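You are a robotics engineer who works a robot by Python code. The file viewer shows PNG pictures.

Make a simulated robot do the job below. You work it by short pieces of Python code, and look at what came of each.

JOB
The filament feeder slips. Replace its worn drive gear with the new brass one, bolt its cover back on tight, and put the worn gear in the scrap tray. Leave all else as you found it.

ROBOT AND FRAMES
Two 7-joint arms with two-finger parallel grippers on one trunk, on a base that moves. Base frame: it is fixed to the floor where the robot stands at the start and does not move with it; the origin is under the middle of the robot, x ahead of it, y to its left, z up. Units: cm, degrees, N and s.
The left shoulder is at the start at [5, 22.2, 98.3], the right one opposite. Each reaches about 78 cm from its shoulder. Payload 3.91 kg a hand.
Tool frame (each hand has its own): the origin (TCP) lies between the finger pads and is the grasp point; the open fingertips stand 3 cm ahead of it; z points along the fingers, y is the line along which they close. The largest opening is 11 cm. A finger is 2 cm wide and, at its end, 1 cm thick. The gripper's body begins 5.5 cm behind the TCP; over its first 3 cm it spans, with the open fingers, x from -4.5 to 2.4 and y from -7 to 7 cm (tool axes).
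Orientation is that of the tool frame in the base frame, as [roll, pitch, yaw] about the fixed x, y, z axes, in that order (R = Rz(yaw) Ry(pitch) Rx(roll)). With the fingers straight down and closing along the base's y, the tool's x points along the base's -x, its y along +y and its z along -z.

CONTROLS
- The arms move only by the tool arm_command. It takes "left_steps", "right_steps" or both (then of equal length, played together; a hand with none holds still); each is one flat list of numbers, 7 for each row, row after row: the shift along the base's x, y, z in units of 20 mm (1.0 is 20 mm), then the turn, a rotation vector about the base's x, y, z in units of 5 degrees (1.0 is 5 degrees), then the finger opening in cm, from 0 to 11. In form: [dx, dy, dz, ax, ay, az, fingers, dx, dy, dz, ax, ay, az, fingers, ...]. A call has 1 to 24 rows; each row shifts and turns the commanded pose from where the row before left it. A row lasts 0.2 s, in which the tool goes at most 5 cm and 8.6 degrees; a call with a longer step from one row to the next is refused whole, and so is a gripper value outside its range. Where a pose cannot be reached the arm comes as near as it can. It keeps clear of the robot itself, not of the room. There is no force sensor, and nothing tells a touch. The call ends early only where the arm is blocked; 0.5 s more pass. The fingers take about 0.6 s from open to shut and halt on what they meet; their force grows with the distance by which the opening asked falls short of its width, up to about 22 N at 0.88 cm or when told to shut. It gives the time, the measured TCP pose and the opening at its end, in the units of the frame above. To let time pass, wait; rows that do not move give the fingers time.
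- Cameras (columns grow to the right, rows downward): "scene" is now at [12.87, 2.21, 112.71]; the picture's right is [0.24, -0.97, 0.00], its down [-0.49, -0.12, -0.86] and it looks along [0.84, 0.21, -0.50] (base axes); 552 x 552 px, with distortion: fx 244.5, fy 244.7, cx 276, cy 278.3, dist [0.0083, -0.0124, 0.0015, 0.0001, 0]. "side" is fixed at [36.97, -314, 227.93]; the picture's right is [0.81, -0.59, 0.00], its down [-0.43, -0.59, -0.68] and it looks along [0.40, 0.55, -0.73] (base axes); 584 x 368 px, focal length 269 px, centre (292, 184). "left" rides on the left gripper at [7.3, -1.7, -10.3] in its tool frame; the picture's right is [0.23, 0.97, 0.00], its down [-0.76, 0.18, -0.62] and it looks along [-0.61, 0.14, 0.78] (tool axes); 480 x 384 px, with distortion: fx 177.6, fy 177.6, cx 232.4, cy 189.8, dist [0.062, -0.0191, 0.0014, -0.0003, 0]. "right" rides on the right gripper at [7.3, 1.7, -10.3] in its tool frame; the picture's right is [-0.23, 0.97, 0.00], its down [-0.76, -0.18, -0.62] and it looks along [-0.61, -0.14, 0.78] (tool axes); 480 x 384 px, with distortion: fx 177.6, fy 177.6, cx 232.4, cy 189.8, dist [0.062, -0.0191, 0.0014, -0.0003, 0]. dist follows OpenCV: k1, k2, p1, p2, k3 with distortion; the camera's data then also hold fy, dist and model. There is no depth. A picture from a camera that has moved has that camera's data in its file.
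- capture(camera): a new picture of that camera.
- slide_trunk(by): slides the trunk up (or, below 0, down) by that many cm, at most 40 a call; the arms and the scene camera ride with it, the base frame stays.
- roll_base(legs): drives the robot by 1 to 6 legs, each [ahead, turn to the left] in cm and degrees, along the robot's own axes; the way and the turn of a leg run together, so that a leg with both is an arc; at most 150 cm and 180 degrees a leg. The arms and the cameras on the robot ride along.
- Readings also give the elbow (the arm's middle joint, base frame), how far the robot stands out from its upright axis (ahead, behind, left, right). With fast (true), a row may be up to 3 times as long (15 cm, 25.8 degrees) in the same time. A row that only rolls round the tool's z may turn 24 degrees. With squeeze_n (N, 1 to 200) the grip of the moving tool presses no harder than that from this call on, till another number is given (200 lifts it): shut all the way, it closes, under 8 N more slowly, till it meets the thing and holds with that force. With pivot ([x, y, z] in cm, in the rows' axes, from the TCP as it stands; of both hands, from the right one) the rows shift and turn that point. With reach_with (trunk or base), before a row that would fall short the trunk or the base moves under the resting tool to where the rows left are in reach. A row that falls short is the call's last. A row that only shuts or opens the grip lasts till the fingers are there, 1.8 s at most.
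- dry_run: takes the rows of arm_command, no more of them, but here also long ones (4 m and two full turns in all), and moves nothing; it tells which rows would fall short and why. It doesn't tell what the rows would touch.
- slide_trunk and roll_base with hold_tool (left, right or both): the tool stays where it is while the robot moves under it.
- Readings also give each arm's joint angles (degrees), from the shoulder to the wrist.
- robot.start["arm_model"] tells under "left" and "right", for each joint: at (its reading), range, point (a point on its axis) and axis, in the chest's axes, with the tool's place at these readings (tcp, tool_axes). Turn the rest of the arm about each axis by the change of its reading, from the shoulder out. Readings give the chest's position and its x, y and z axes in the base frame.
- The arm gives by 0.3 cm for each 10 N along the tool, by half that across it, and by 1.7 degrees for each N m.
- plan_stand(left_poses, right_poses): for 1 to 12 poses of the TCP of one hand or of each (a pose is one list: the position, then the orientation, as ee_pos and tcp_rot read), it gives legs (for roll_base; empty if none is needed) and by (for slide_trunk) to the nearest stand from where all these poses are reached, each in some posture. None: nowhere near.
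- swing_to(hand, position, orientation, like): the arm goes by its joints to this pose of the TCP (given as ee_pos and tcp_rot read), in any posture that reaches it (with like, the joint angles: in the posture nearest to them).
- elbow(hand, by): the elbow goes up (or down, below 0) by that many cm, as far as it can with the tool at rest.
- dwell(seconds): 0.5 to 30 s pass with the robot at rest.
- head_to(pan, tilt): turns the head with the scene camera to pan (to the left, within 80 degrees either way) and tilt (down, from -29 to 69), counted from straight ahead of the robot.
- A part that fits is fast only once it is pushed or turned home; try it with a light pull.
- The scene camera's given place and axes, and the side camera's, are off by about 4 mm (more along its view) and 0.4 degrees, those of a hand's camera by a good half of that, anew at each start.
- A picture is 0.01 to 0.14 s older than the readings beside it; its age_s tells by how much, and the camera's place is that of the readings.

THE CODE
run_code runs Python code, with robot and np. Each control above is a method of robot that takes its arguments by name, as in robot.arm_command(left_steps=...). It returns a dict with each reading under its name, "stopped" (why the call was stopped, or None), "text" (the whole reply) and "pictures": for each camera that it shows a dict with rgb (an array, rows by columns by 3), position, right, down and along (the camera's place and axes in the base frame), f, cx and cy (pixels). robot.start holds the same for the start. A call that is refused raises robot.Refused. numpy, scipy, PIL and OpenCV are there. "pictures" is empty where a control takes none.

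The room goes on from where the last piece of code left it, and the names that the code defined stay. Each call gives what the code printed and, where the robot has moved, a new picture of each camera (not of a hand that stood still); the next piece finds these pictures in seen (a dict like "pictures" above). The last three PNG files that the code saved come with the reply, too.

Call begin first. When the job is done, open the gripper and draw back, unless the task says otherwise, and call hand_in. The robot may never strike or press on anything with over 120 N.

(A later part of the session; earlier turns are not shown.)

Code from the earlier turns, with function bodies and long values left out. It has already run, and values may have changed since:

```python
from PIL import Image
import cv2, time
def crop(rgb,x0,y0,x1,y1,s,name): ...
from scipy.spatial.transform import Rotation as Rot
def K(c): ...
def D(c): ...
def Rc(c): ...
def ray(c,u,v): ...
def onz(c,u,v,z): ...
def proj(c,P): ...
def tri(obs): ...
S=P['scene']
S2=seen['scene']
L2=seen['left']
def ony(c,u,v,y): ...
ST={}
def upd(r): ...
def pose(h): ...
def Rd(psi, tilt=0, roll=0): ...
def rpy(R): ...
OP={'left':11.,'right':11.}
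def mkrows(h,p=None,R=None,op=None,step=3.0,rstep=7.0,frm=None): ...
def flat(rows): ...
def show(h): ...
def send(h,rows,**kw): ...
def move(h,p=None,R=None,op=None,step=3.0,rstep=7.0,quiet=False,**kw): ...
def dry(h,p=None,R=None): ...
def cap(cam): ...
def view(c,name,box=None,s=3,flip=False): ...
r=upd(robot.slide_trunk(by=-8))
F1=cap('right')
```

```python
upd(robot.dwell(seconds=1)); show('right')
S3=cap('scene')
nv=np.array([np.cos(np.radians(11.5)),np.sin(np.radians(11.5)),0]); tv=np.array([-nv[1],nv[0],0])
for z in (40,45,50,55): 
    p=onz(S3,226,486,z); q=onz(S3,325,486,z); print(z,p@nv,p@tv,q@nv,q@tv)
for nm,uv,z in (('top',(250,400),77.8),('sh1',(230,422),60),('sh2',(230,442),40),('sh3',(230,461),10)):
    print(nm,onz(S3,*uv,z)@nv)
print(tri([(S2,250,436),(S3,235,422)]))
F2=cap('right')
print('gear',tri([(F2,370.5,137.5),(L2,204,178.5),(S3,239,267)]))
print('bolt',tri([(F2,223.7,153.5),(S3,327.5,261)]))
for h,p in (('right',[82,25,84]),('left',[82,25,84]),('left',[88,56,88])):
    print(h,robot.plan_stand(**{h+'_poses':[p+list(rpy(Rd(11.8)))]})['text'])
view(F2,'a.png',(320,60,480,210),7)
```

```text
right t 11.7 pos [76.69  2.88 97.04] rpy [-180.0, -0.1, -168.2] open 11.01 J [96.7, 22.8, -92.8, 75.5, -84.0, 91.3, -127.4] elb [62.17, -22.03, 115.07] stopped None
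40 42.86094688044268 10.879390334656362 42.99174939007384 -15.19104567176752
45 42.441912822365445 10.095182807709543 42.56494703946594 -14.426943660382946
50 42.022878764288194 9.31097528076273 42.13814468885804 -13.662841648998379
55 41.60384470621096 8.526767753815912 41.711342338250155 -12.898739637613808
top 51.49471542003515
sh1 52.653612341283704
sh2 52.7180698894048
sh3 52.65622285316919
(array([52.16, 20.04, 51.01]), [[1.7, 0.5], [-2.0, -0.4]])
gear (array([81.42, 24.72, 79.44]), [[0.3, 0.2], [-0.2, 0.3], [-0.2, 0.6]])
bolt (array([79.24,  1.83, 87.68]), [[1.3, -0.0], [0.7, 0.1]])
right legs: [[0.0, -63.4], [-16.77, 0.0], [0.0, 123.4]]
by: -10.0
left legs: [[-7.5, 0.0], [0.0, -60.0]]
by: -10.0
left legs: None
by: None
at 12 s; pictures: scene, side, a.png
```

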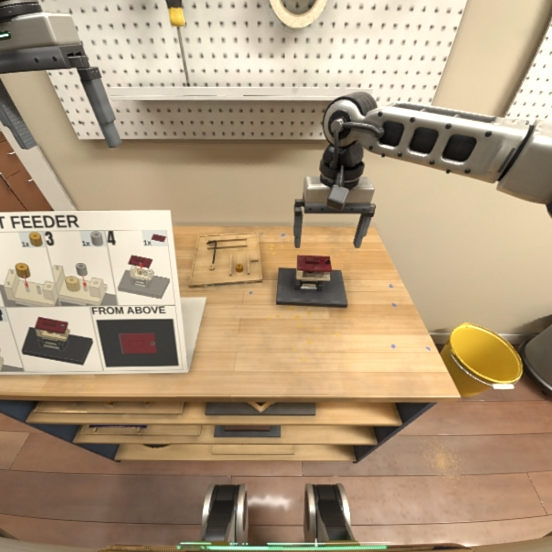

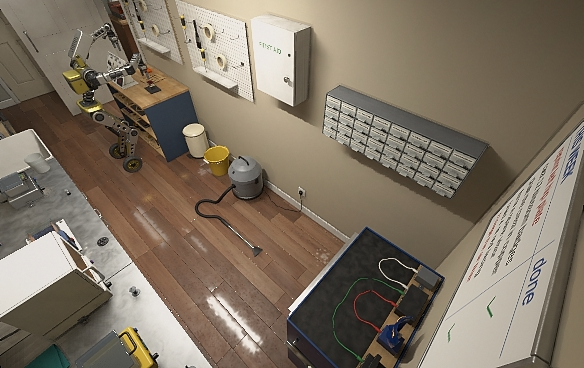

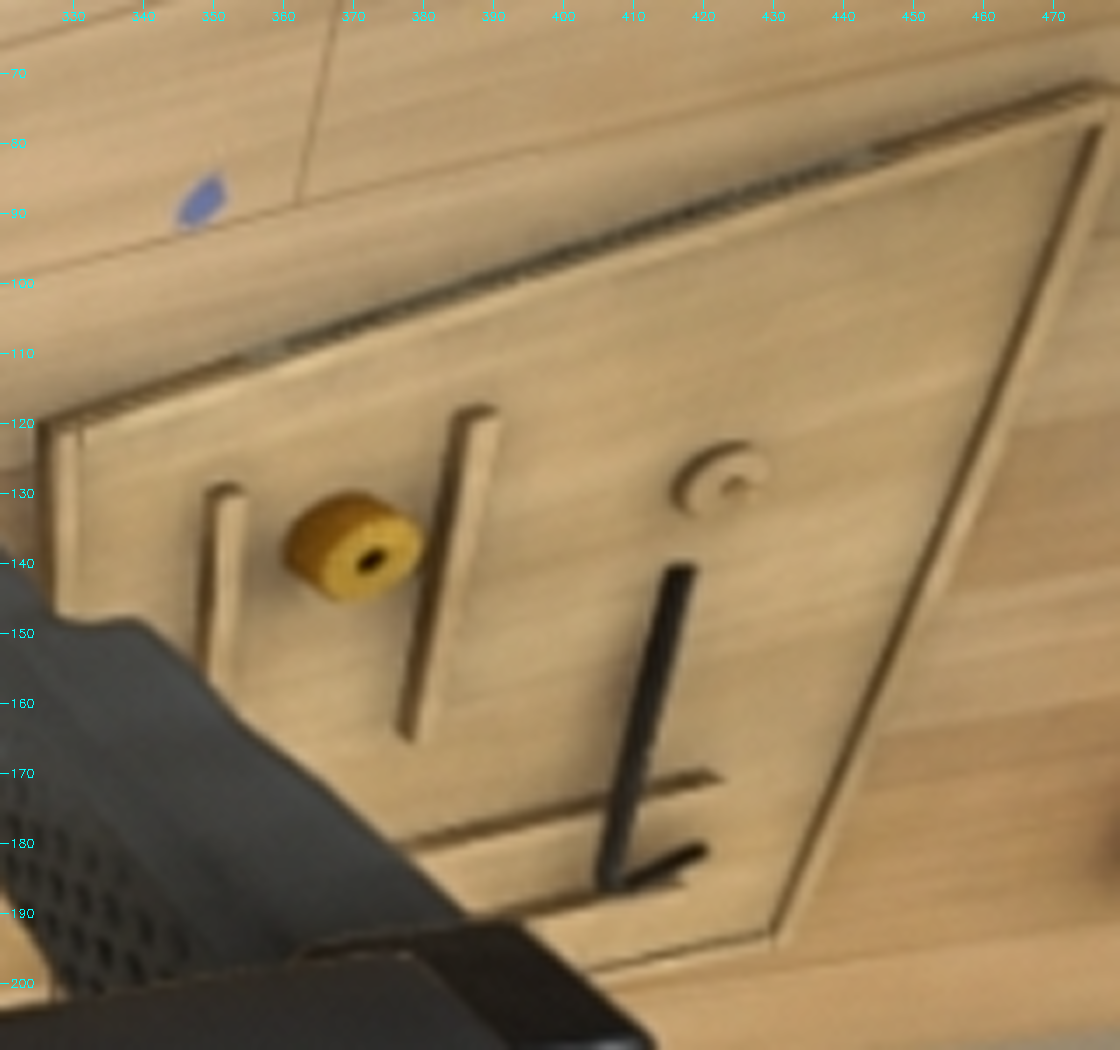

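```python
L3=cap('left'); view(L3,'a.png',(115,90,275,200),8)
view(S3,'b.png',(180,225,360,315),7)
```

```text
at 12 s; pictures: a.png, b.png
```

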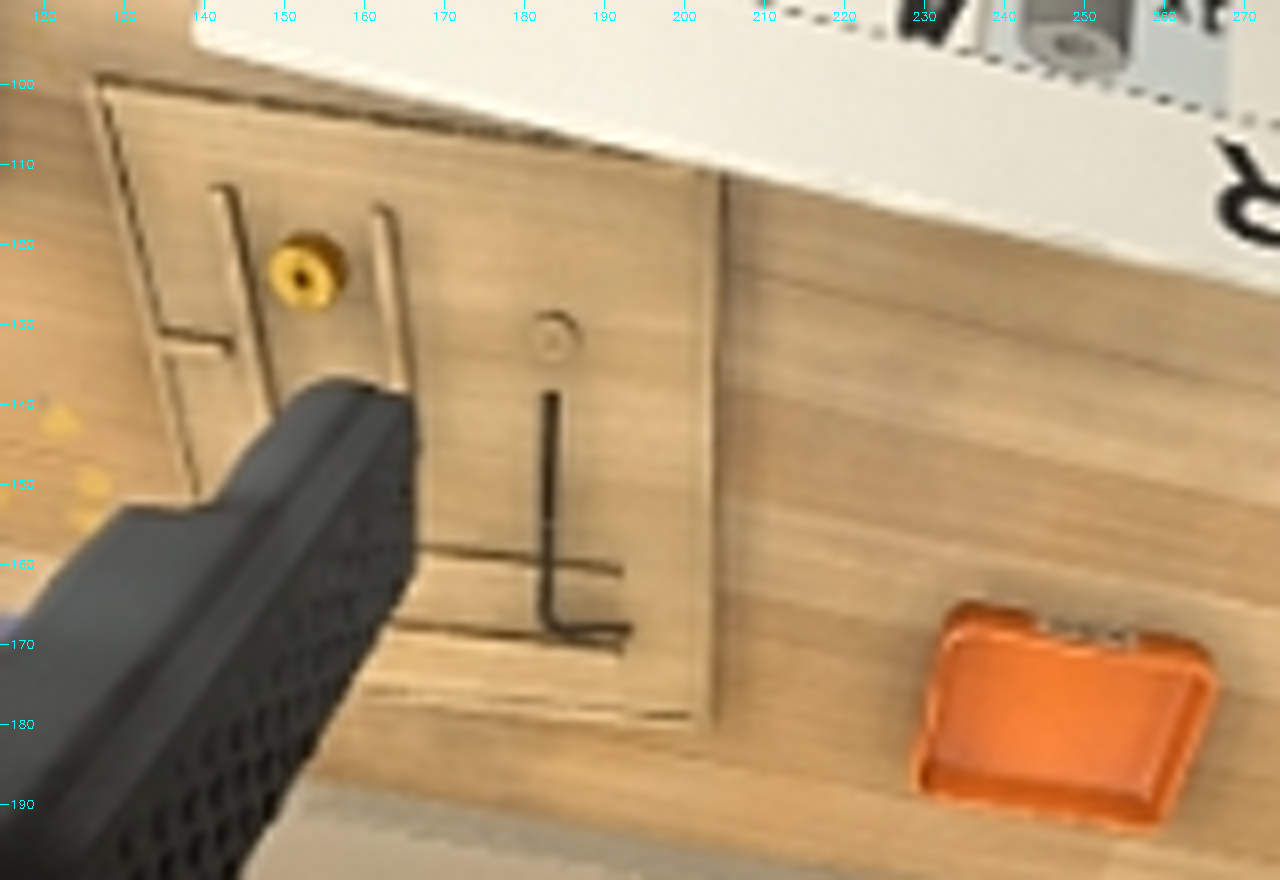

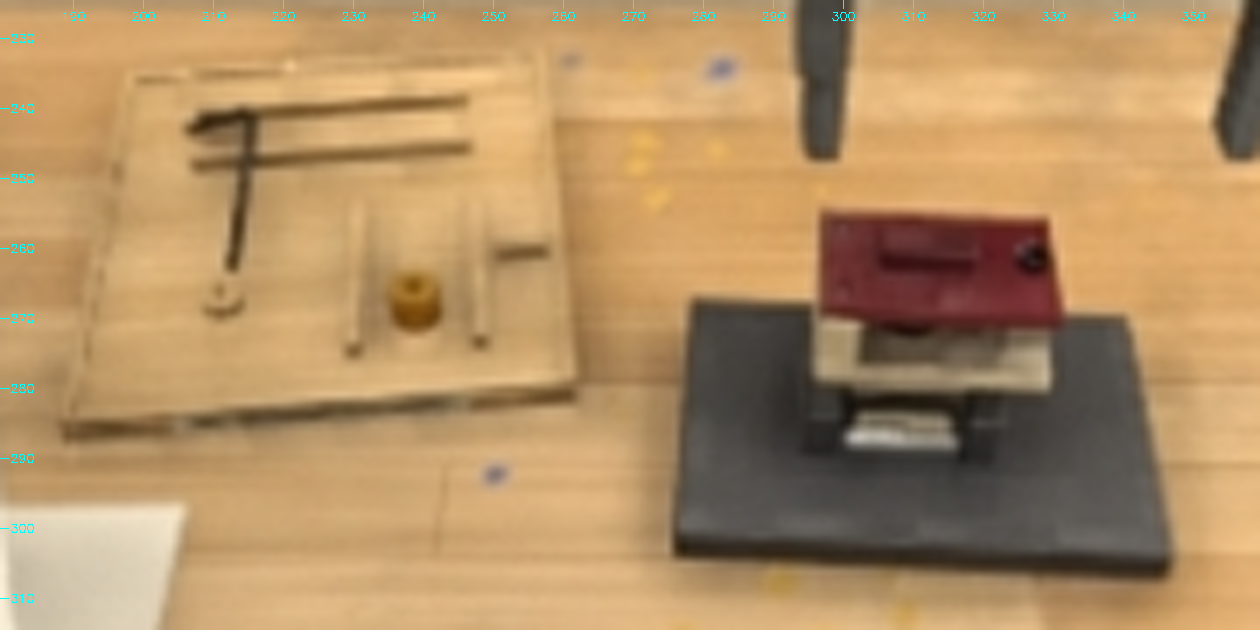

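```python
print('long end',tri([(F2,416.7,140.3),(L3,183.3,138.5),(S3,213,263)]))
print('bend',tri([(F2,406,186),(L3,183,168),(S3,215.3,241)]))
print('short end',tri([(F2,420,181),(L3,193.3,168.2),(S3,206.5,243)]))
print('holder',tri([(F2,424.3,129),(L3,183.5,132),(S3,211,266)]))
print('gear top',tri([(F2,372.5,139.5),(L3,152,124.2),(S3,238.5,265.2)]))
print('tray FR',tri([(F2,327,121),(L3,125,99.5),(S3,262,279)]))
print('tray BL',tri([(F2,431,194),(L3,203,180),(S3,197.5,234)]))
print('scrap', [onz(L3,*p,80) for p in [(234,165),(266,171),(260,193),(228,188)]])
```

```text
long end (array([82.56, 32.73, 78.76]), [[-0.3, 0.6], [0.2, -0.5], [0.0, -0.2]])
bend (array([91.26, 35.23, 79.75]), [[0.0, 0.6], [0.5, -0.5], [0.3, -0.3]])
short end (array([90.72, 38.09, 78.88]), [[0.1, 0.3], [0.2, -0.2], [0.2, -0.1]])
holder (array([80.54, 32.33, 79.31]), [[0.5, 1.0], [0.1, -0.3], [0.2, 0.3]])
gear top (array([81.57, 24.69, 80.15]), [[0.4, 0.9], [0.3, -0.4], [0.3, 0.1]])
tray FR (array([78.98, 17.59, 78.79]), [[0.7, 1.5], [-0.0, -0.7], [0.3, 0.4]])
tray BL (array([93.98, 42.33, 79.  ]), [[1.8, 0.4], [-0.0, 0.5], [0.7, 1.0]])
scrap [array([83.78, 48.88, 80.  ]), array([81.55, 58.83, 80.  ]), array([90.03, 61.65, 80.  ]), array([92.65, 50.82, 80.  ])]
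at 12 s; pictures: none, as the robot has not moved
```

```python
print('shelf',tri([(S,360,124),(S2,349,200),(S3,390,93)]), tri([(S,360,129),(S2,350,204),(S3,390,100)]))
def shot(h):
    c=dict(cap(h)); c['tp'],c['tR']=pose(h); c['op']=ST[h+'_opening']; c['h']=h; return c
def settle(h,p,R,n=2,tol=0.06):
    for i in range(n):
        p0,R0=pose(h)
        if np.linalg.norm(p0-p)<tol and np.degrees(Rot.from_matrix(R@R0.T).magnitude())<0.3: break
        move(h,p,R,quiet=True)
CAL=[shot('right')]
plan=[([76,3,95],Rd(40)),([76,3,96],Rd(75,0,0)),([77,4,96],Rd(110,0,0)),([77,4,96],Rd(150,0,0)),([75,2,96],Rd(190,-20,0))]
for p,R in plan:
    d=robot.dry_run(right_steps=flat(mkrows('right',p,R,None,8,15)))['text']; print(d)
    if 'every row' not in d: break
    move('right',p,R); upd(robot.dwell(seconds=0.5)); CAL.append(shot('right'))
def sheet(cs,name,cols=3,s=1):
    ims=[cv2.resize(c['rgb'],None,fx=s,fy=s) for c in cs]
    while len(ims)%cols: ims.append(np.zeros_like(ims[0]))
    Image.fromarray(np.vstack([np.hstack(ims[i:i+cols]) for i in range(0,len(ims),cols)])).save(name)
sheet(CAL,'a.png')
```

```text
shelf (array([ 93.55,  -2.01, 116.49]), [[4.9, -4.9], [3.0, 2.8], [-12.6, 1.6]]) (array([ 93.51,  -2.33, 115.37]), [[5.4, -4.9], [2.6, 2.5], [-12.5, 2.1]])
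every row is in reach
right t 13.1 pos [76.26  3.21 94.91] rpy [180.0, 0.1, -139.9] open 11.01 J [94.0, 22.9, -93.6, 76.9, -86.0, 88.9, -154.6] elb [62.46, -22.22, 114.22] stopped None
right hand would fall short: row 2, 3 (row 2: joint 7 at its end (1 is at the shoulder); short by 0.2 cm and 5.0 degrees; another posture of the arm reaches the last pose; with reach_with the robot looks for a place from which the rows are in reach)
at 14 s; pictures: scene, right, side, a.png
```

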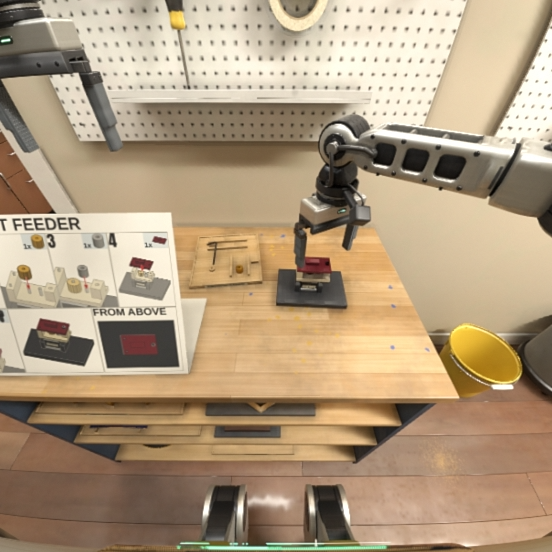

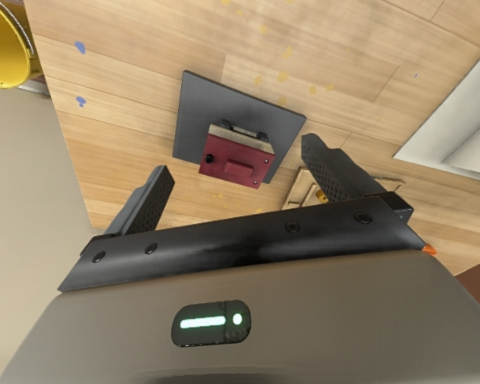

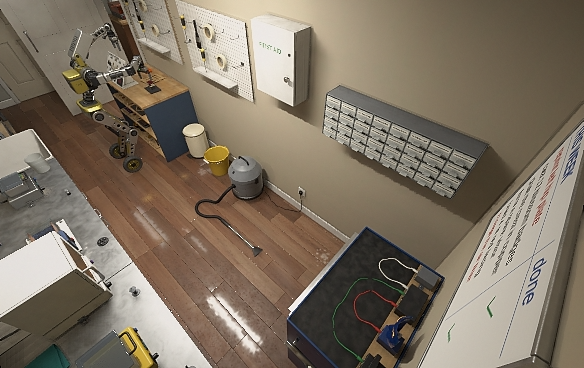

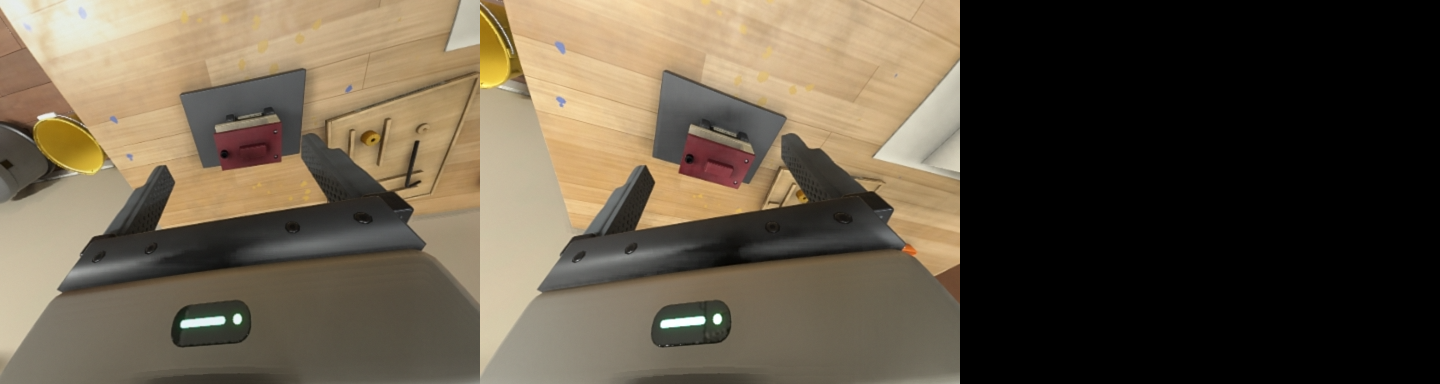

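```python
plan=[([77,5,94],Rd(0,15)),([77,5,95],Rd(-30,0)),([78,7,94],Rd(-70,-10,0)),([79,6,94],Rd(-110,0,0)),([79,5,95],Rd(-160,-20,0)),([79,3,94],Rd(-205,-15,0)),([79,1,94],Rd(-250,0,0))]
for p,R in plan:
    d=robot.dry_run(right_steps=flat(mkrows('right',p,R,None,8,15)))['text']; print(d)
    if 'every row' not in d: break
    move('right',p,R); upd(robot.dwell(seconds=0.5)); CAL.append(shot('right')); print(CAL[-1]['tp'],ST['chest position'],ST['robot x, y, heading'])
sheet(CAL,'a.png')
```

```text
every row is in reach
right t 15.5 pos [77.01  5.15 94.02] rpy [179.8, 15.0, 179.9] open 11.01 J [94.4, 22.6, -96.4, 85.9, -100.2, 81.6, -103.7] elb [62.52, -21.87, 114.32] stopped None
[77.    5.16 94.02] [23.6, 2.29, 112.47] [23.63, 2.62, 11.8]
every row is in reach
right t 17.4 pos [77.    4.94 95.03] rpy [-179.7, 0.3, 149.9] open 11.01 J [93.0, 18.8, -91.8, 71.6, -87.3, 90.4, -85.5] elb [62.59, -20.37, 114.08] stopped None
[77.03  4.91 95.03] [23.6, 2.29, 112.47] [23.63, 2.62, 11.8]
every row is in reach
right t 19.5 pos [78.02  7.01 93.97] rpy [-179.9, -10.1, 109.9] open 11.01 J [89.4, 18.2, -89.4, 65.7, -82.7, 83.9, -51.3] elb [62.67, -19.7, 112.51] stopped None
[77.99  7.02 93.93] [23.67, 2.29, 112.79] [23.48, 2.37, 11.7]
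every row is in reach
right t 21.6 pos [79.09  5.98 94.12] rpy [179.7, 0.1, 69.9] open 11.01 J [92.5, 14.6, -94.2, 62.9, -86.5, 88.1, -10.0] elb [62.92, -17.49, 114.22] stopped None
[79.09  5.98 94.13] [23.67, 2.29, 112.79] [23.48, 2.37, 11.7]
every row is in reach
right t 24.0 pos [78.84  4.96 94.87] rpy [-179.6, -20.0, 19.9] open 11.01 J [93.3, 26.7, -94.8, 87.4, -103.0, 74.5, 54.9] elb [62.38, -24.07, 114.2] stopped None
[78.85  4.97 94.85] [23.67, 2.29, 112.79] [23.48, 2.37, 11.7]
every row is in reach
right t 26.2 pos [79.15  2.98 94.06] rpy [179.9, -15.2, -25.2] open 11.01 J [94.1, 20.6, -96.5, 78.5, -100.3, 87.1, 95.2] elb [62.62, -21.19, 114.59] stopped None
[79.14  2.99 94.03] [23.65, 2.36, 112.54] [23.48, 2.37, 11.7]
every row is in reach
right t 28.5 pos [78.98  1.01 94.02] rpy [-179.9, 0.1, -69.6] open 11.01 J [90.4, 24.0, -89.9, 71.6, -89.6, 90.2, 129.0] elb [62.27, -22.92, 112.8] stopped None
[78.99  1.01 94.  ] [23.65, 2.36, 112.54] [23.48, 2.37, 11.7]
at 29 s; pictures: scene, right, side, a.png
```

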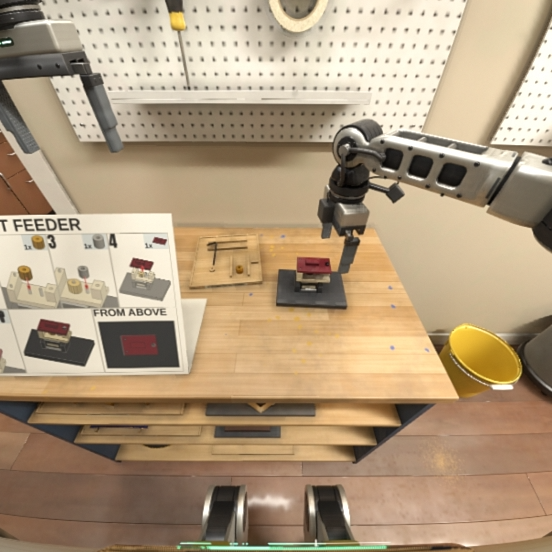

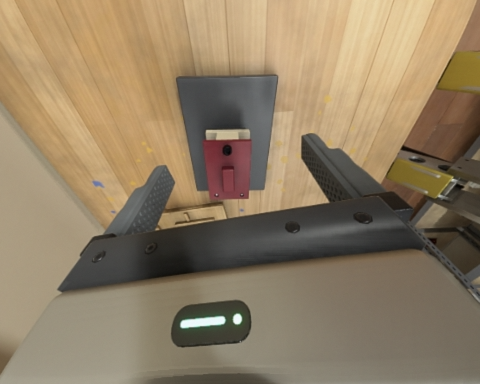

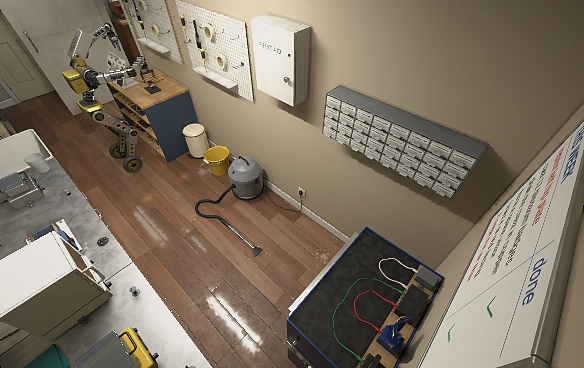

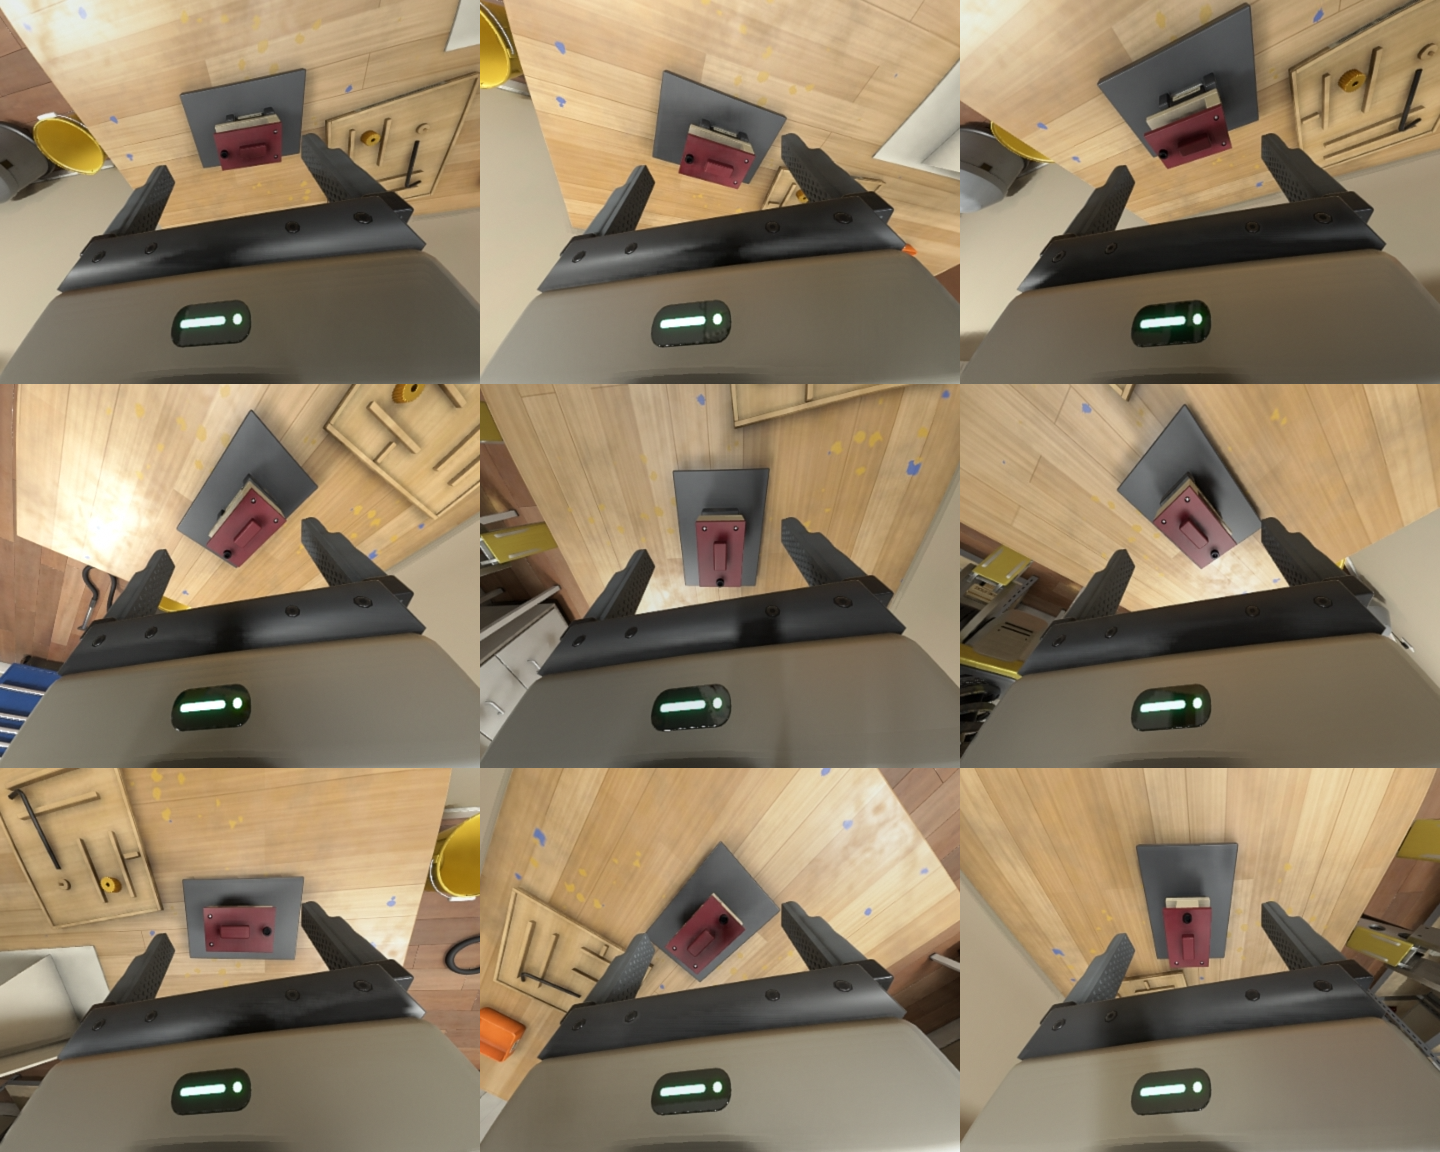

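```python
from scipy.optimize import least_squares
from scipy import ndimage as ndi
def fproj(Pw,pos,Rcam,c):
    q=(Pw-pos)@Rcam.T; z=np.maximum(q[...,2],1e-3); x=q[...,0]/z; y=q[...,1]/z
    k1,k2,p1,p2,k3=D(c); r2=x*x+y*y; r2c=np.minimum(r2,3.2); g=1+k1*r2c+k2*r2c**2
    xd=x*g+2*p1*x*y+p2*(r2+2*x*x); yd=y*g+p1*(r2+2*y*y)+2*p2*x*y
    return np.stack([c['f']*xd+c['cx'],c.get('fy',c['f'])*yd+c['cy']],-1)
def rectify(c,z,x0,x1,y0,y1,res,img=None):
    # top view: up = +x, left = +y
    xs=np.arange(x1,x0,-res); ys=np.arange(y1,y0,-res)
    X,Y=np.meshgrid(xs,ys,indexing='ij'); Pw=np.stack([X,Y,np.full_like(X,z)],-1)
    uv=fproj(Pw,np.array(c['position']),Rc(c),c).astype(np.float32)
    return cv2.remap(c['rgb'] if img is None else img,uv[...,0],uv[...,1],cv2.INTER_CUBIC),uv
def woodmask(c):
    a=c['rgb'].astype(int); m=((a[...,0]-a[...,2]>25)&(a[...,0]>120)&(a[...,1]>0.7*a[...,0]))|((a[...,2]>a[...,0]+15)&(a[...,2]>120))
    m=ndi.binary_closing(m,iterations=2); m[200:]=False
    return (m*255).astype(np.uint8)
def tracks(CS,z=77.8,box=(55,108,-22,40),res=0.1,W=16,SR=10):
    ims=[];ms=[];uvs=[]
    for c in CS:
        im,uv=rectify(c,z,*box,res); m,_=rectify(c,z,*box,res,woodmask(c))
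        f=im.astype(np.float32); g=np.log(f[...,2]+20)
        g=cv2.GaussianBlur(g,(0,0),1.2)-cv2.GaussianBlur(g,(0,0),7)
        m=m>200
        du=np.hypot(*np.gradient(uv[...,0]))+np.hypot(*np.gradient(uv[...,1])); 
        J=np.abs(np.gradient(uv[...,0],axis=0)*np.gradient(uv[...,1],axis=1)-np.gradient(uv[...,0],axis=1)*np.gradient(uv[...,1],axis=0))
        m&=J>0.13
        ims.append(g);ms.append(ndi.binary_erosion(m,np.ones((3,3)),iterations=W+3));uvs.append(uv)
    T=[];used=np.zeros(ims[0].shape,np.uint8)
    for i in range(len(CS)):
        pts=cv2.goodFeaturesToTrack(ims[i],60,0.01,15,mask=(ms[i]&(used==0)).astype(np.uint8),blockSize=11)
        if pts is None: continue
        for (b,a) in pts[:,0].astype(int):
            if min(a,b)<W+SR+1 or a>=used.shape[0]-W-SR-1 or b>=used.shape[1]-W-SR-1: continue
            t=ims[i][a-W:a+W+1,b-W:b+W+1]; ob=[(i,*uvs[i][a,b])]
            for j in range(len(CS)):
                if j==i or not ms[j][a,b]: continue
                s=cv2.matchTemplate(ims[j][a-W-SR:a+W+SR+1,b-W-SR:b+W+SR+1],t,cv2.TM_CCOEFF_NORMED)
                aa,bb=np.unravel_index(s.argmax(),s.shape)
                if s.max()<0.8 or min(aa,bb)==0 or max(aa,bb)==2*SR: continue
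                H=np.array([[s[aa+1,bb]+s[aa-1,bb]-2*s[aa,bb],(s[aa+1,bb+1]+s[aa-1,bb-1]-s[aa+1,bb-1]-s[aa-1,bb+1])/4],[0,s[aa,bb+1]+s[aa,bb-1]-2*s[aa,bb]]]);H[1,0]=H[0,1]
                if np.linalg.eigvalsh(H).max()>-0.012: continue
                d=-np.linalg.solve(H,[(s[aa+1,bb]-s[aa-1,bb])/2,(s[aa,bb+1]-s[aa,bb-1])/2])
                A=a+aa-SR+d[0];B=b+bb-SR+d[1]
                ob.append((j,*[ndi.map_coordinates(uvs[j][...,k],[[A],[B]],order=1)[0] for k in (0,1)]))
            if len(ob)>=3: T.append(ob); cv2.circle(used,(int(b),int(a)),12,1,-1)
    return T
T=tracks(CAL); print(len(T),sum(map(len,T)))
# dowels
for c in CAL: print(c['position'],c['tR'].T@(c['position']-c['tp']),c['age_s'])
ims=[rectify(c,86.7,74,86,-2,12,0.035)[0] for c in CAL]
Image.fromarray(np.vstack([np.hstack(ims[i:i+3]) for i in (0,3,6)])).save('a.png')
```

```text
74 285
[ 69.19   3.   107.43] [  7.34   1.65 -10.38] 0.017
[ 69.7  -0.2 105.1] [  7.22   1.62 -10.19] 0.026
[ 67.39   6.9  101.96] [  7.23   1.78 -10.15] 0.041
[ 71.65  10.09 105.25] [  7.22   1.75 -10.25] 0.04
[ 77.94  12.71 105.3 ] [  7.27   1.88 -10.26] 0.038
[ 83.22  12.33 104.45] [  7.36   1.76 -10.32] 0.047
[ 82.82   4.44 107.04] [  7.49   1.78 -10.27] 0.035
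[ 82.51  -0.43 105.95] [  7.47   1.69 -10.32] 0.017
[ 80.    -6.36 104.29] [  7.21   1.59 -10.33] 0.016
at 29 s; pictures: a.png
```

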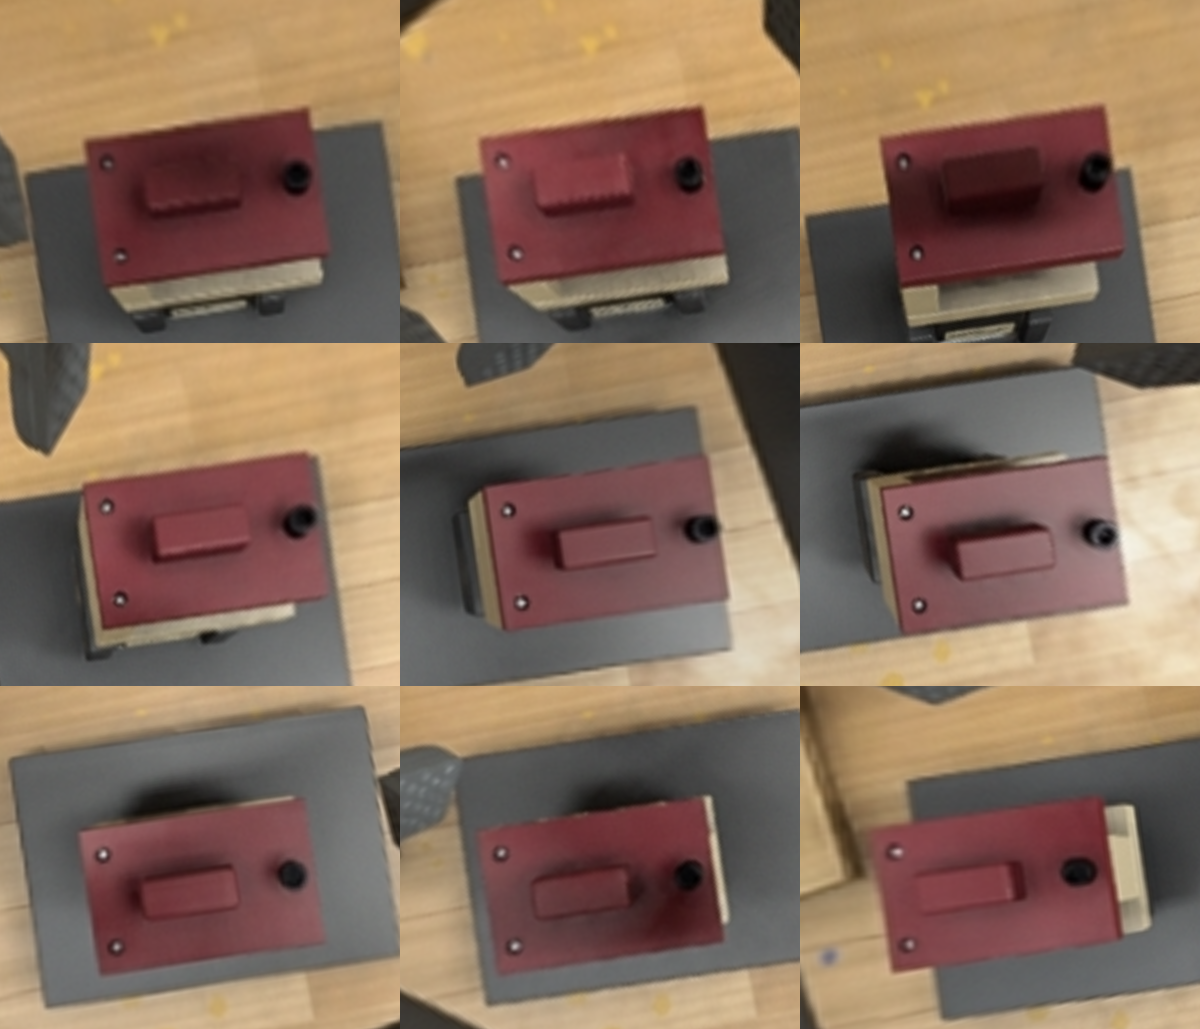

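```python
for c in CAL:
    M=Rc(c)@c['tR']  # rows cam axes in tool
    if c is CAL[0]: M0=M
    print(c['position']-c['tp']-c['tR']@[7.3,1.7,-10.3], Rot.from_matrix(M@M0.T).as_rotvec(degrees=True))
# add dowels & bolt
def dowel_px(c,p):
    im,uv=rectify(c,p[2],p[0]-.6,p[0]+.6,p[1]-.6,p[1]+.6,0.02)
    f=im.astype(float); red=(f[...,0]-f[...,1])/(f[...,0]+f[...,1]+20); w=np.clip(np.median(red)*0.75-red,0,None)
    yy,xx=np.mgrid[:w.shape[0],:w.shape[1]]; w*=np.hypot(yy-30,xx-30)<26
    a,b=ndi.center_of_mass(w); return [ndi.map_coordinates(uv[...,k],[[a],[b]],order=1)[0] for k in (0,1)]
T2=T+[[(i,*dowel_px(c,p)) for i,c in enumerate(CAL)] for p in ([80.25,8.4,86.7],[77.0,7.9,86.7])]
def BA(CS,T,mode,sp=0.05,sr=0.1):
    n=len(CS); P0=np.array([tri([(CS[i],u,v) for i,u,v in ob])[0] for ob in T])
    I=np.array([i for ob in T for i,u,v in ob]);Jx=np.array([k for k,ob in enumerate(T) for _ in ob]);UV=np.array([[u,v] for ob in T for i,u,v in ob])
    Mm=Rot.from_matrix([Rc(c)@c['tR'] for c in CS]).mean().as_matrix(); sgn=1 if CS[0]['h']=='right' else -1
    def cams(x):
        out=[]
        for i,c in enumerate(CS):
            if mode=='cam': pos=np.array(c['position']);R=Rc(c)
            else: pos=c['tp']+c['tR']@[7.3,1.7*sgn,-10.3];R=Mm@c['tR'].T
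            e=x[6+6*i:12+6*i]
            out.append((pos+c['tR']@x[:3]+e[:3],Rot.from_rotvec(x[3:6],degrees=True).as_matrix()@R@Rot.from_rotvec(e[3:],degrees=True).as_matrix()))
        return out
    def res(x):
        C=cams(x);Pp=x[6+6*n:].reshape(-1,3);r=np.zeros((len(I),2))
        for i in range(n):
            m=I==i; r[m]=fproj(Pp[Jx[m]],*C[i],CS[i])-UV[m]
        r=r/0.25; r=r/np.sqrt(np.sqrt(1+(r**2).sum(1,keepdims=True)/2))
        return np.r_[r.ravel(),(x[6:6+6*n].reshape(n,6)/[sp,sp,sp,sr,sr,sr]).ravel(),x[:6]/[.3,.3,.3,.4,.4,.4]]
    s=least_squares(res,np.r_[np.zeros(6+6*n),P0.ravel()])
    x=s.x; print(mode,'cost',s.cost,'mount',np.round(x[:6],3)); print(x[6:6+6*n].reshape(n,6))
    return x,cams(x),x[6+6*n:].reshape(-1,3),Mm
for mode in('cam','tcp'):
    x,C,Pp,Mm=BA(CAL,T2,mode); print(np.median(Pp[:-2,2]),Pp[-2:])
```

```text
[-0.02 -0.05  0.08] [0. 0. 0.]
[ 0.11 -0.01 -0.11] [-0.11 -0.05  0.11]
[ 0.11  0.08 -0.13] [-0.17 -0.13  0.15]
[ 0.1  -0.   -0.05] [-0.12 -0.21  0.2 ]
[ 0.18  0.05 -0.05] [-0.12 -0.2   0.26]
[0.08 0.04 0.02] [-0.08 -0.07  0.16]
[ 0.21 -0.01  0.03] [-0.13 -0.14  0.24]
[ 0.15 -0.05  0.06] [-0.06 -0.16  0.13]
[0.07 0.12 0.03] [-0.3  -0.19  0.17]
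cam cost 66.60365116999779 mount [ 0.04  0.   -0.13 -0.14 -0.14 -0.07]
[[ 0.05  0.05 -0.06 -0.09  0.06 -0.05]
 [-0.03  0.01  0.04  0.04 -0.03  0.01]
 [-0.01 -0.04  0.05  0.06  0.01  0.02]
 [-0.01 -0.01  0.03 -0.01 -0.   -0.01]
 [ 0.01  0.03  0.02 -0.04 -0.   -0.04]
 [-0.01 -0.02 -0.05  0.04  0.01 -0.  ]
 [-0.01  0.    0.02 -0.04 -0.01  0.08]
 [-0.    0.04 -0.04 -0.01 -0.01 -0.02]
 [ 0.01 -0.07  0.01  0.04  0.02  0.02]]
77.63834451167595 [[80.18  8.38 86.88]
 [76.96  7.91 86.9 ]]
tcp cost 65.73261493706714 mount [-0.02 -0.    0.04 -0.15 -0.15 -0.05]
[[-0.01  0.02  0.02 -0.04  0.08  0.13]
 [ 0.01 -0.01 -0.04  0.04 -0.01  0.06]
 [-0.01 -0.01 -0.03  0.02 -0.07 -0.03]
 [-0.01 -0.02  0.   -0.02  0.01 -0.06]
 [ 0.06  0.03 -0.01 -0.03  0.03 -0.13]
 [-0.05 -0.01 -0.01  0.04 -0.07  0.04]
 [ 0.02 -0.    0.04 -0.04  0.05  0.03]
 [-0.02  0.02  0.01 -0.02 -0.02  0.  ]
 [-0.01 -0.01  0.03  0.01 -0.05 -0.04]]
77.73791863892174 [[80.05  8.33 86.89]
 [76.87  7.87 86.92]]
at 29 s; pictures: none, as the robot has not moved
```

```python
MT={'right':(np.array([7.3,1.7,-10.3])+x[:3],Rot.from_rotvec(x[3:6],degrees=True).as_matrix()@Mm,Rot.from_rotvec(x[3:6],degrees=True).as_matrix())}
def fix(c):
    t,M,dR=MT[c['h']]; c=dict(c)
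    R1=M@c['tR'].T; R2=dR@Rc(c); R=Rot.from_matrix([R1,R2]).mean().as_matrix()
    c['position']=c['tp']+c['tR']@t; c['right'],c['down'],c['along']=R; return c
CF=[]
for c,(p_,R_) in zip(CAL,C):
    c=dict(c); c['position']=p_; c['right'],c['down'],c['along']=R_; CF.append(c)
def look(h): return fix(shot(h))
move('right',[72,1.6,94],Rd(-165))
move('right',[72.5,1.7,85.5],Rd(-165),step=2)
upd(robot.dwell(seconds=0.5))
B1=look('right'); u,v=proj(B1,[79.2,1.8,87.7]); print(u,v)
view(B1,'a.png',(u-110,v-70,u+50,v+90),7)
```

```text
right t 32.1 pos [71.76  1.76 94.11] rpy [179.8, -0.4, 15.3] open 11.01 J [90.3, 29.3, -90.2, 92.0, -90.2, 89.9, 59.1] elb [62.1, -25.49, 113.28] stopped None
right t 33.6 pos [72.58  1.78 85.3 ] rpy [179.7, 0.0, 14.7] open 11.01 J [83.0, 27.6, -95.0, 87.3, -95.8, 81.7, 57.5] elb [61.81, -24.72, 108.84] stopped None
236.20129021962933 74.90399499801595
at 34 s; pictures: scene, right, side, a.png
```

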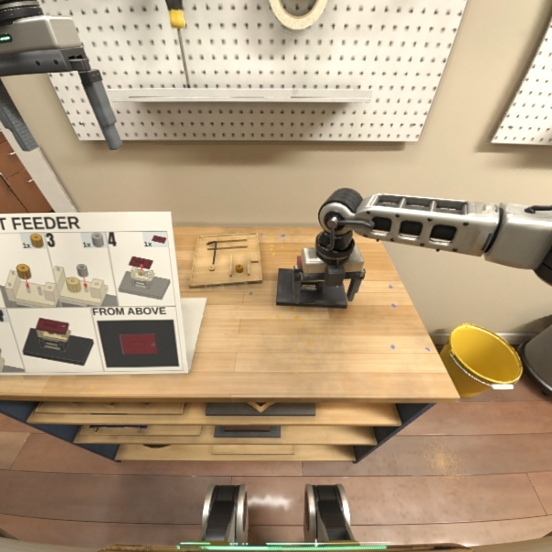

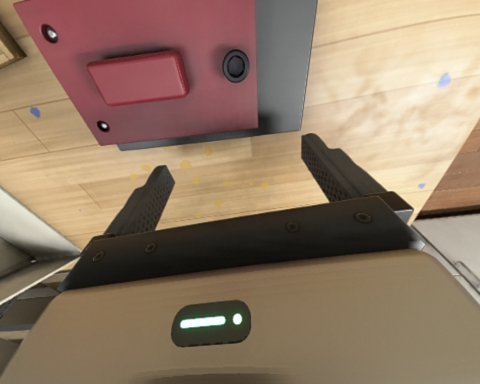

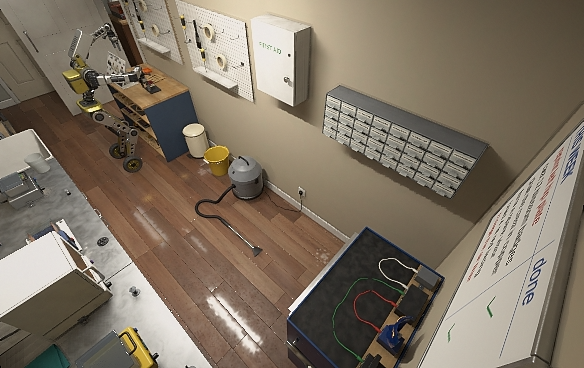

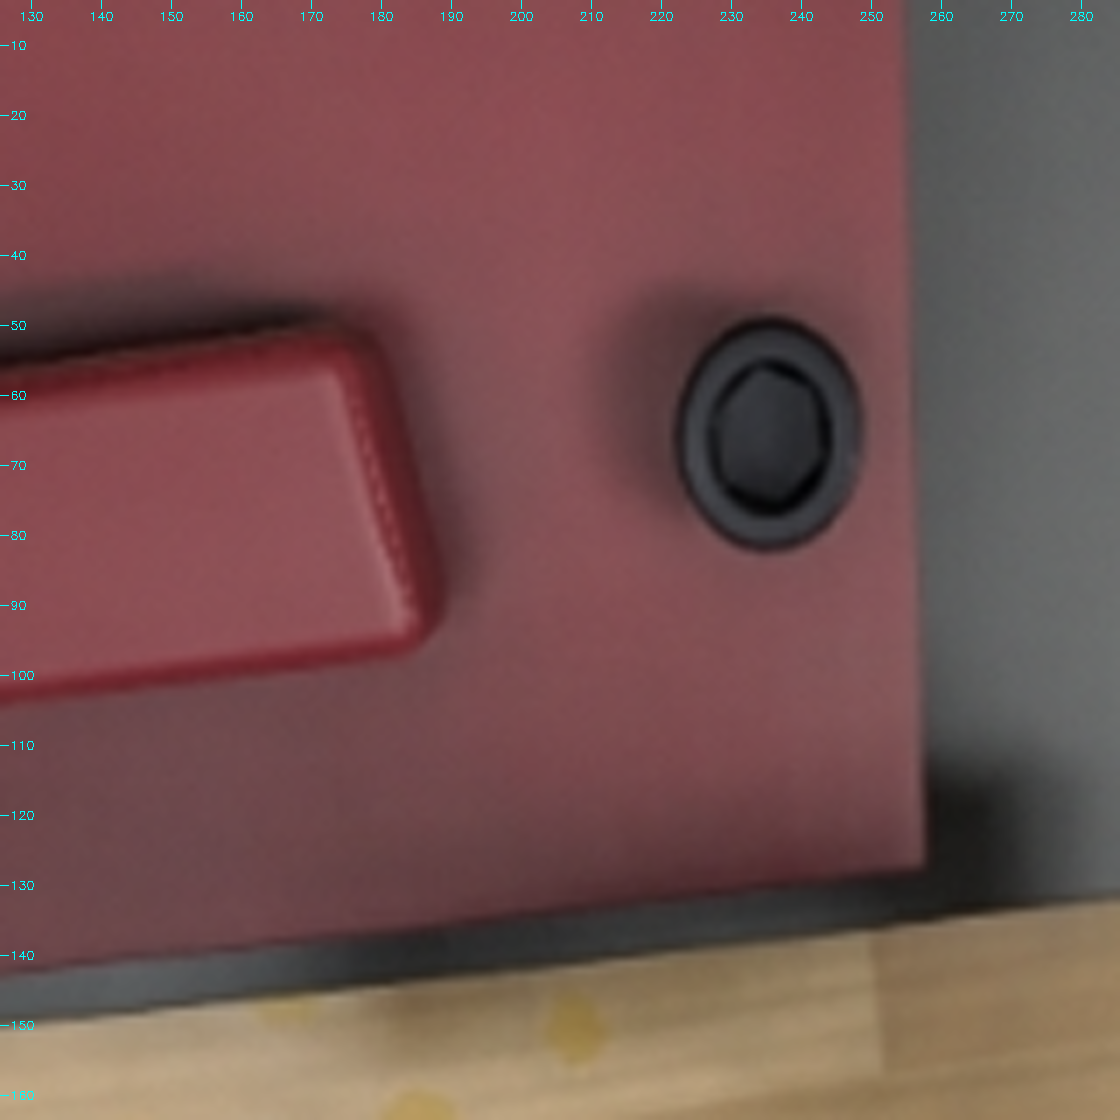

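```python
def topview(c,z,cx,cy,half,name=None,px=800,gam=1.0,grid=None):
    res=2*half/px
    im,uv=rectify(c,z,cx-half,cx+half,cy-half,cy+half,res); im=im[:px,:px].copy()
    if gam!=1: im=(255*(im/255.)**gam).astype(np.uint8)
    g=grid or (0.2 if half<=1.2 else 0.5 if half<=3 else 1 if half<=8 else 2)
    for X in np.arange(np.ceil((cx-half)/g)*g,cx+half,g):
        a=int(round((cx+half-X)/res)); cv2.line(im,(0,a),(10,a),(0,255,255),1); cv2.putText(im,'%.1f'%X,(12,a+4),0,0.4,(0,255,255),1)
    for Y in np.arange(np.ceil((cy-half)/g)*g,cy+half,g):
        b=int(round((cy+half-Y)/res)); cv2.line(im,(b,0),(b,10),(0,255,255),1); cv2.putText(im,'%.1f'%Y,(b-14,22),0,0.4,(0,255,255),1)
    if name: Image.fromarray(im).save(name)
    return im
topview(B1,87.5,79.4,1.8,1.0,'a.png',gam=0.6)
topview(B1,86.9,79,5,5,'b.png',px=1000)
print(B1['position'])
print(tri([(B1,51.5,34),(CF[0],*T2[-2][0][1:]),(CF[4],*T2[-2][4][1:])]))
```

```text
[80.03  2.01 95.58]
(array([80.07,  8.34, 86.93]), [[1.1, 0.9], [0.2, 0.1], [0.2, 0.1]])
at 34 s; pictures: a.png, b.png
```

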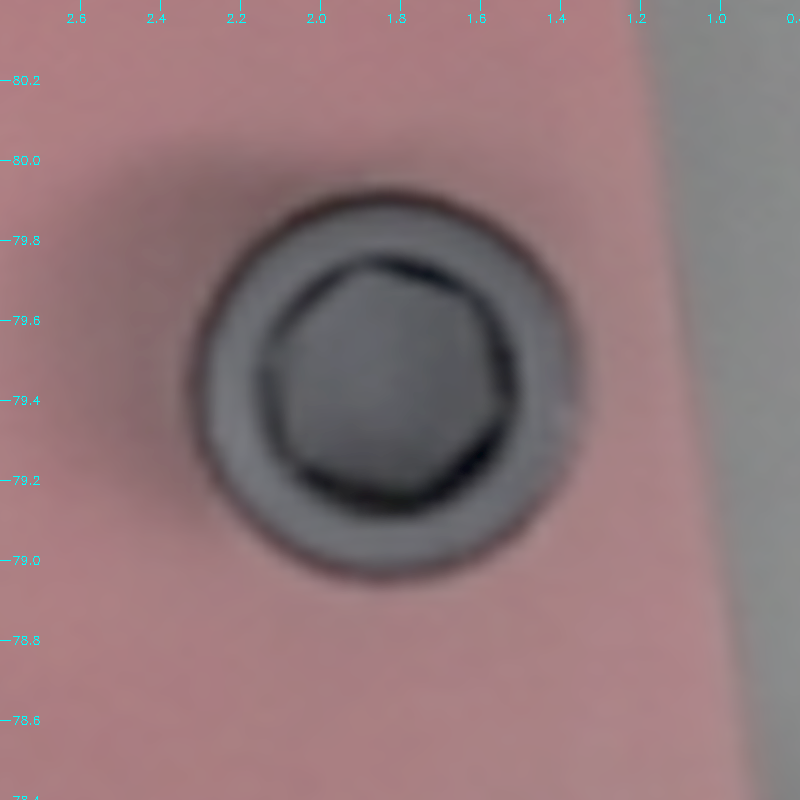

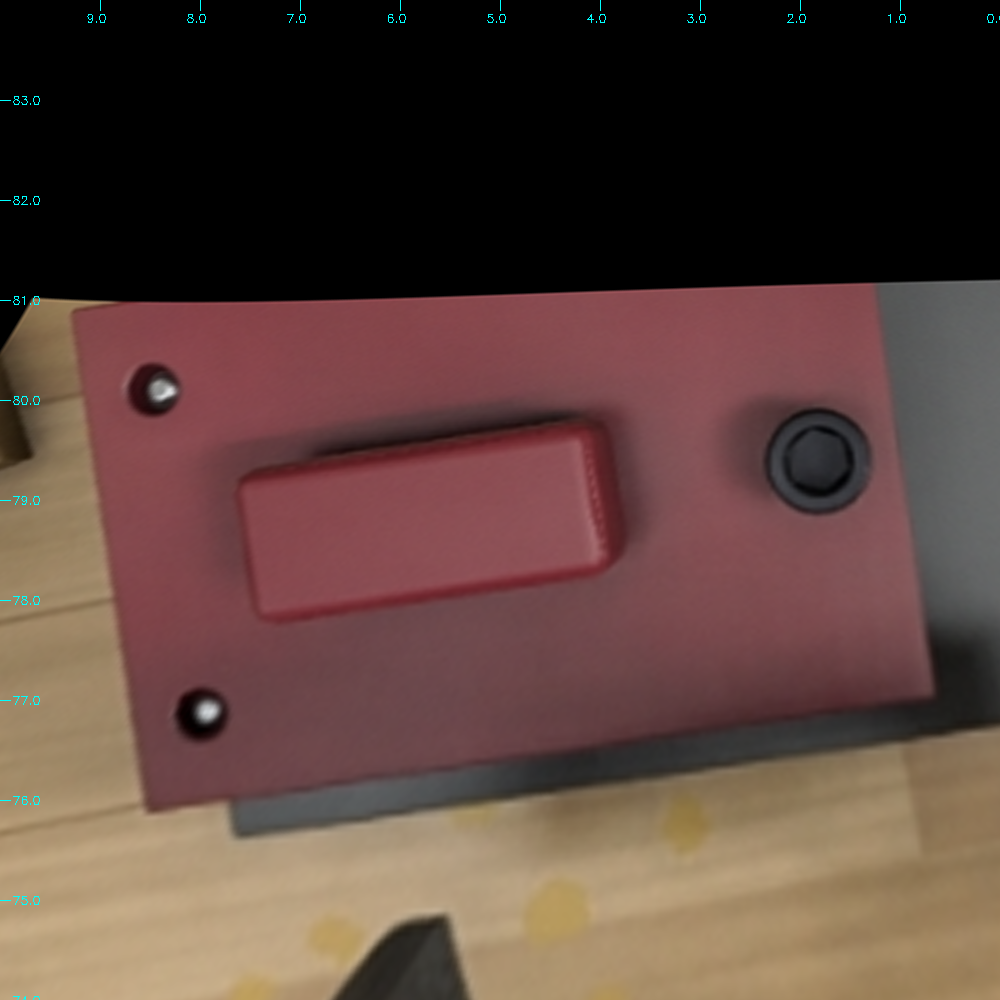

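```python
move('right',[72,1.7,98],Rd(-165),step=2)
move('right',[62,-8,114],Rd(-120))
move('left',[52,38,118],None)
print(ST['stands out'])
r=upd(robot.roll_base(legs=[[-21,0],[0,30],[22,0],[0,-10]])); print(r['text'])
```

```text
right t 36.0 pos [72.11  1.46 98.26] rpy [-179.6, 0.0, 15.0] open 11.01 J [94.7, 29.2, -87.3, 90.1, -85.6, 94.7, 57.9] elb [62.0, -25.51, 114.62] stopped None
right t 38.0 pos [ 61.93  -7.96 113.68] rpy [179.9, -0.1, 60.4] open 11.01 J [121.0, 47.0, -86.8, 109.9, -60.5, 106.2, 19.2] elb [55.21, -34.79, 123.66] stopped None
left t 39.5 pos [ 51.9   38.3  117.85] rpy [180.0, 0.2, -168.2] open 11.0 J [136.0, 60.6, -98.3, 103.1, 120.6, -115.2, 47.8] elb [30.18, 52.05, 123.58] stopped None
[44.3, 29.3, 53.7, 48.6]
clock: 44.9
left_ee_pos: [32.36, 55.84, 118.02]
left_tcp_rot: [-180.0, 0.0, -147.8]
left_opening: 11.0
left_joint angles: [135.9, 60.5, -98.1, 102.9, 120.6, -115.4, 47.8]
left_elbow: [7.18, 61.14, 123.57]
right_ee_pos: [58.16, 16.08, 113.54]
right_tcp_rot: [179.8, -0.1, 80.7]
right_opening: 11.01
right_joint angles: [121.1, 46.8, -86.7, 109.7, -60.4, 106.4, 19.4]
right_elbow: [61.17, -10.87, 123.34]
trunk travel left (down, up): [-36.3, 11.9]
robot x, y, heading: [18.69, 12.09, 32.1]
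stands out: [44.3, 29.3, 53.6, 48.7]
chest position: [18.37, 12.28, 112.19]
chest axes: [[0.8462, 0.5329, -0.0002], [-0.5329, 0.8462, 0.0002], [0.0002, -0.0001, 1.0]]
head pan, tilt: [0.1, 44.9]
at 45 s; pictures: scene, right, left, side
```

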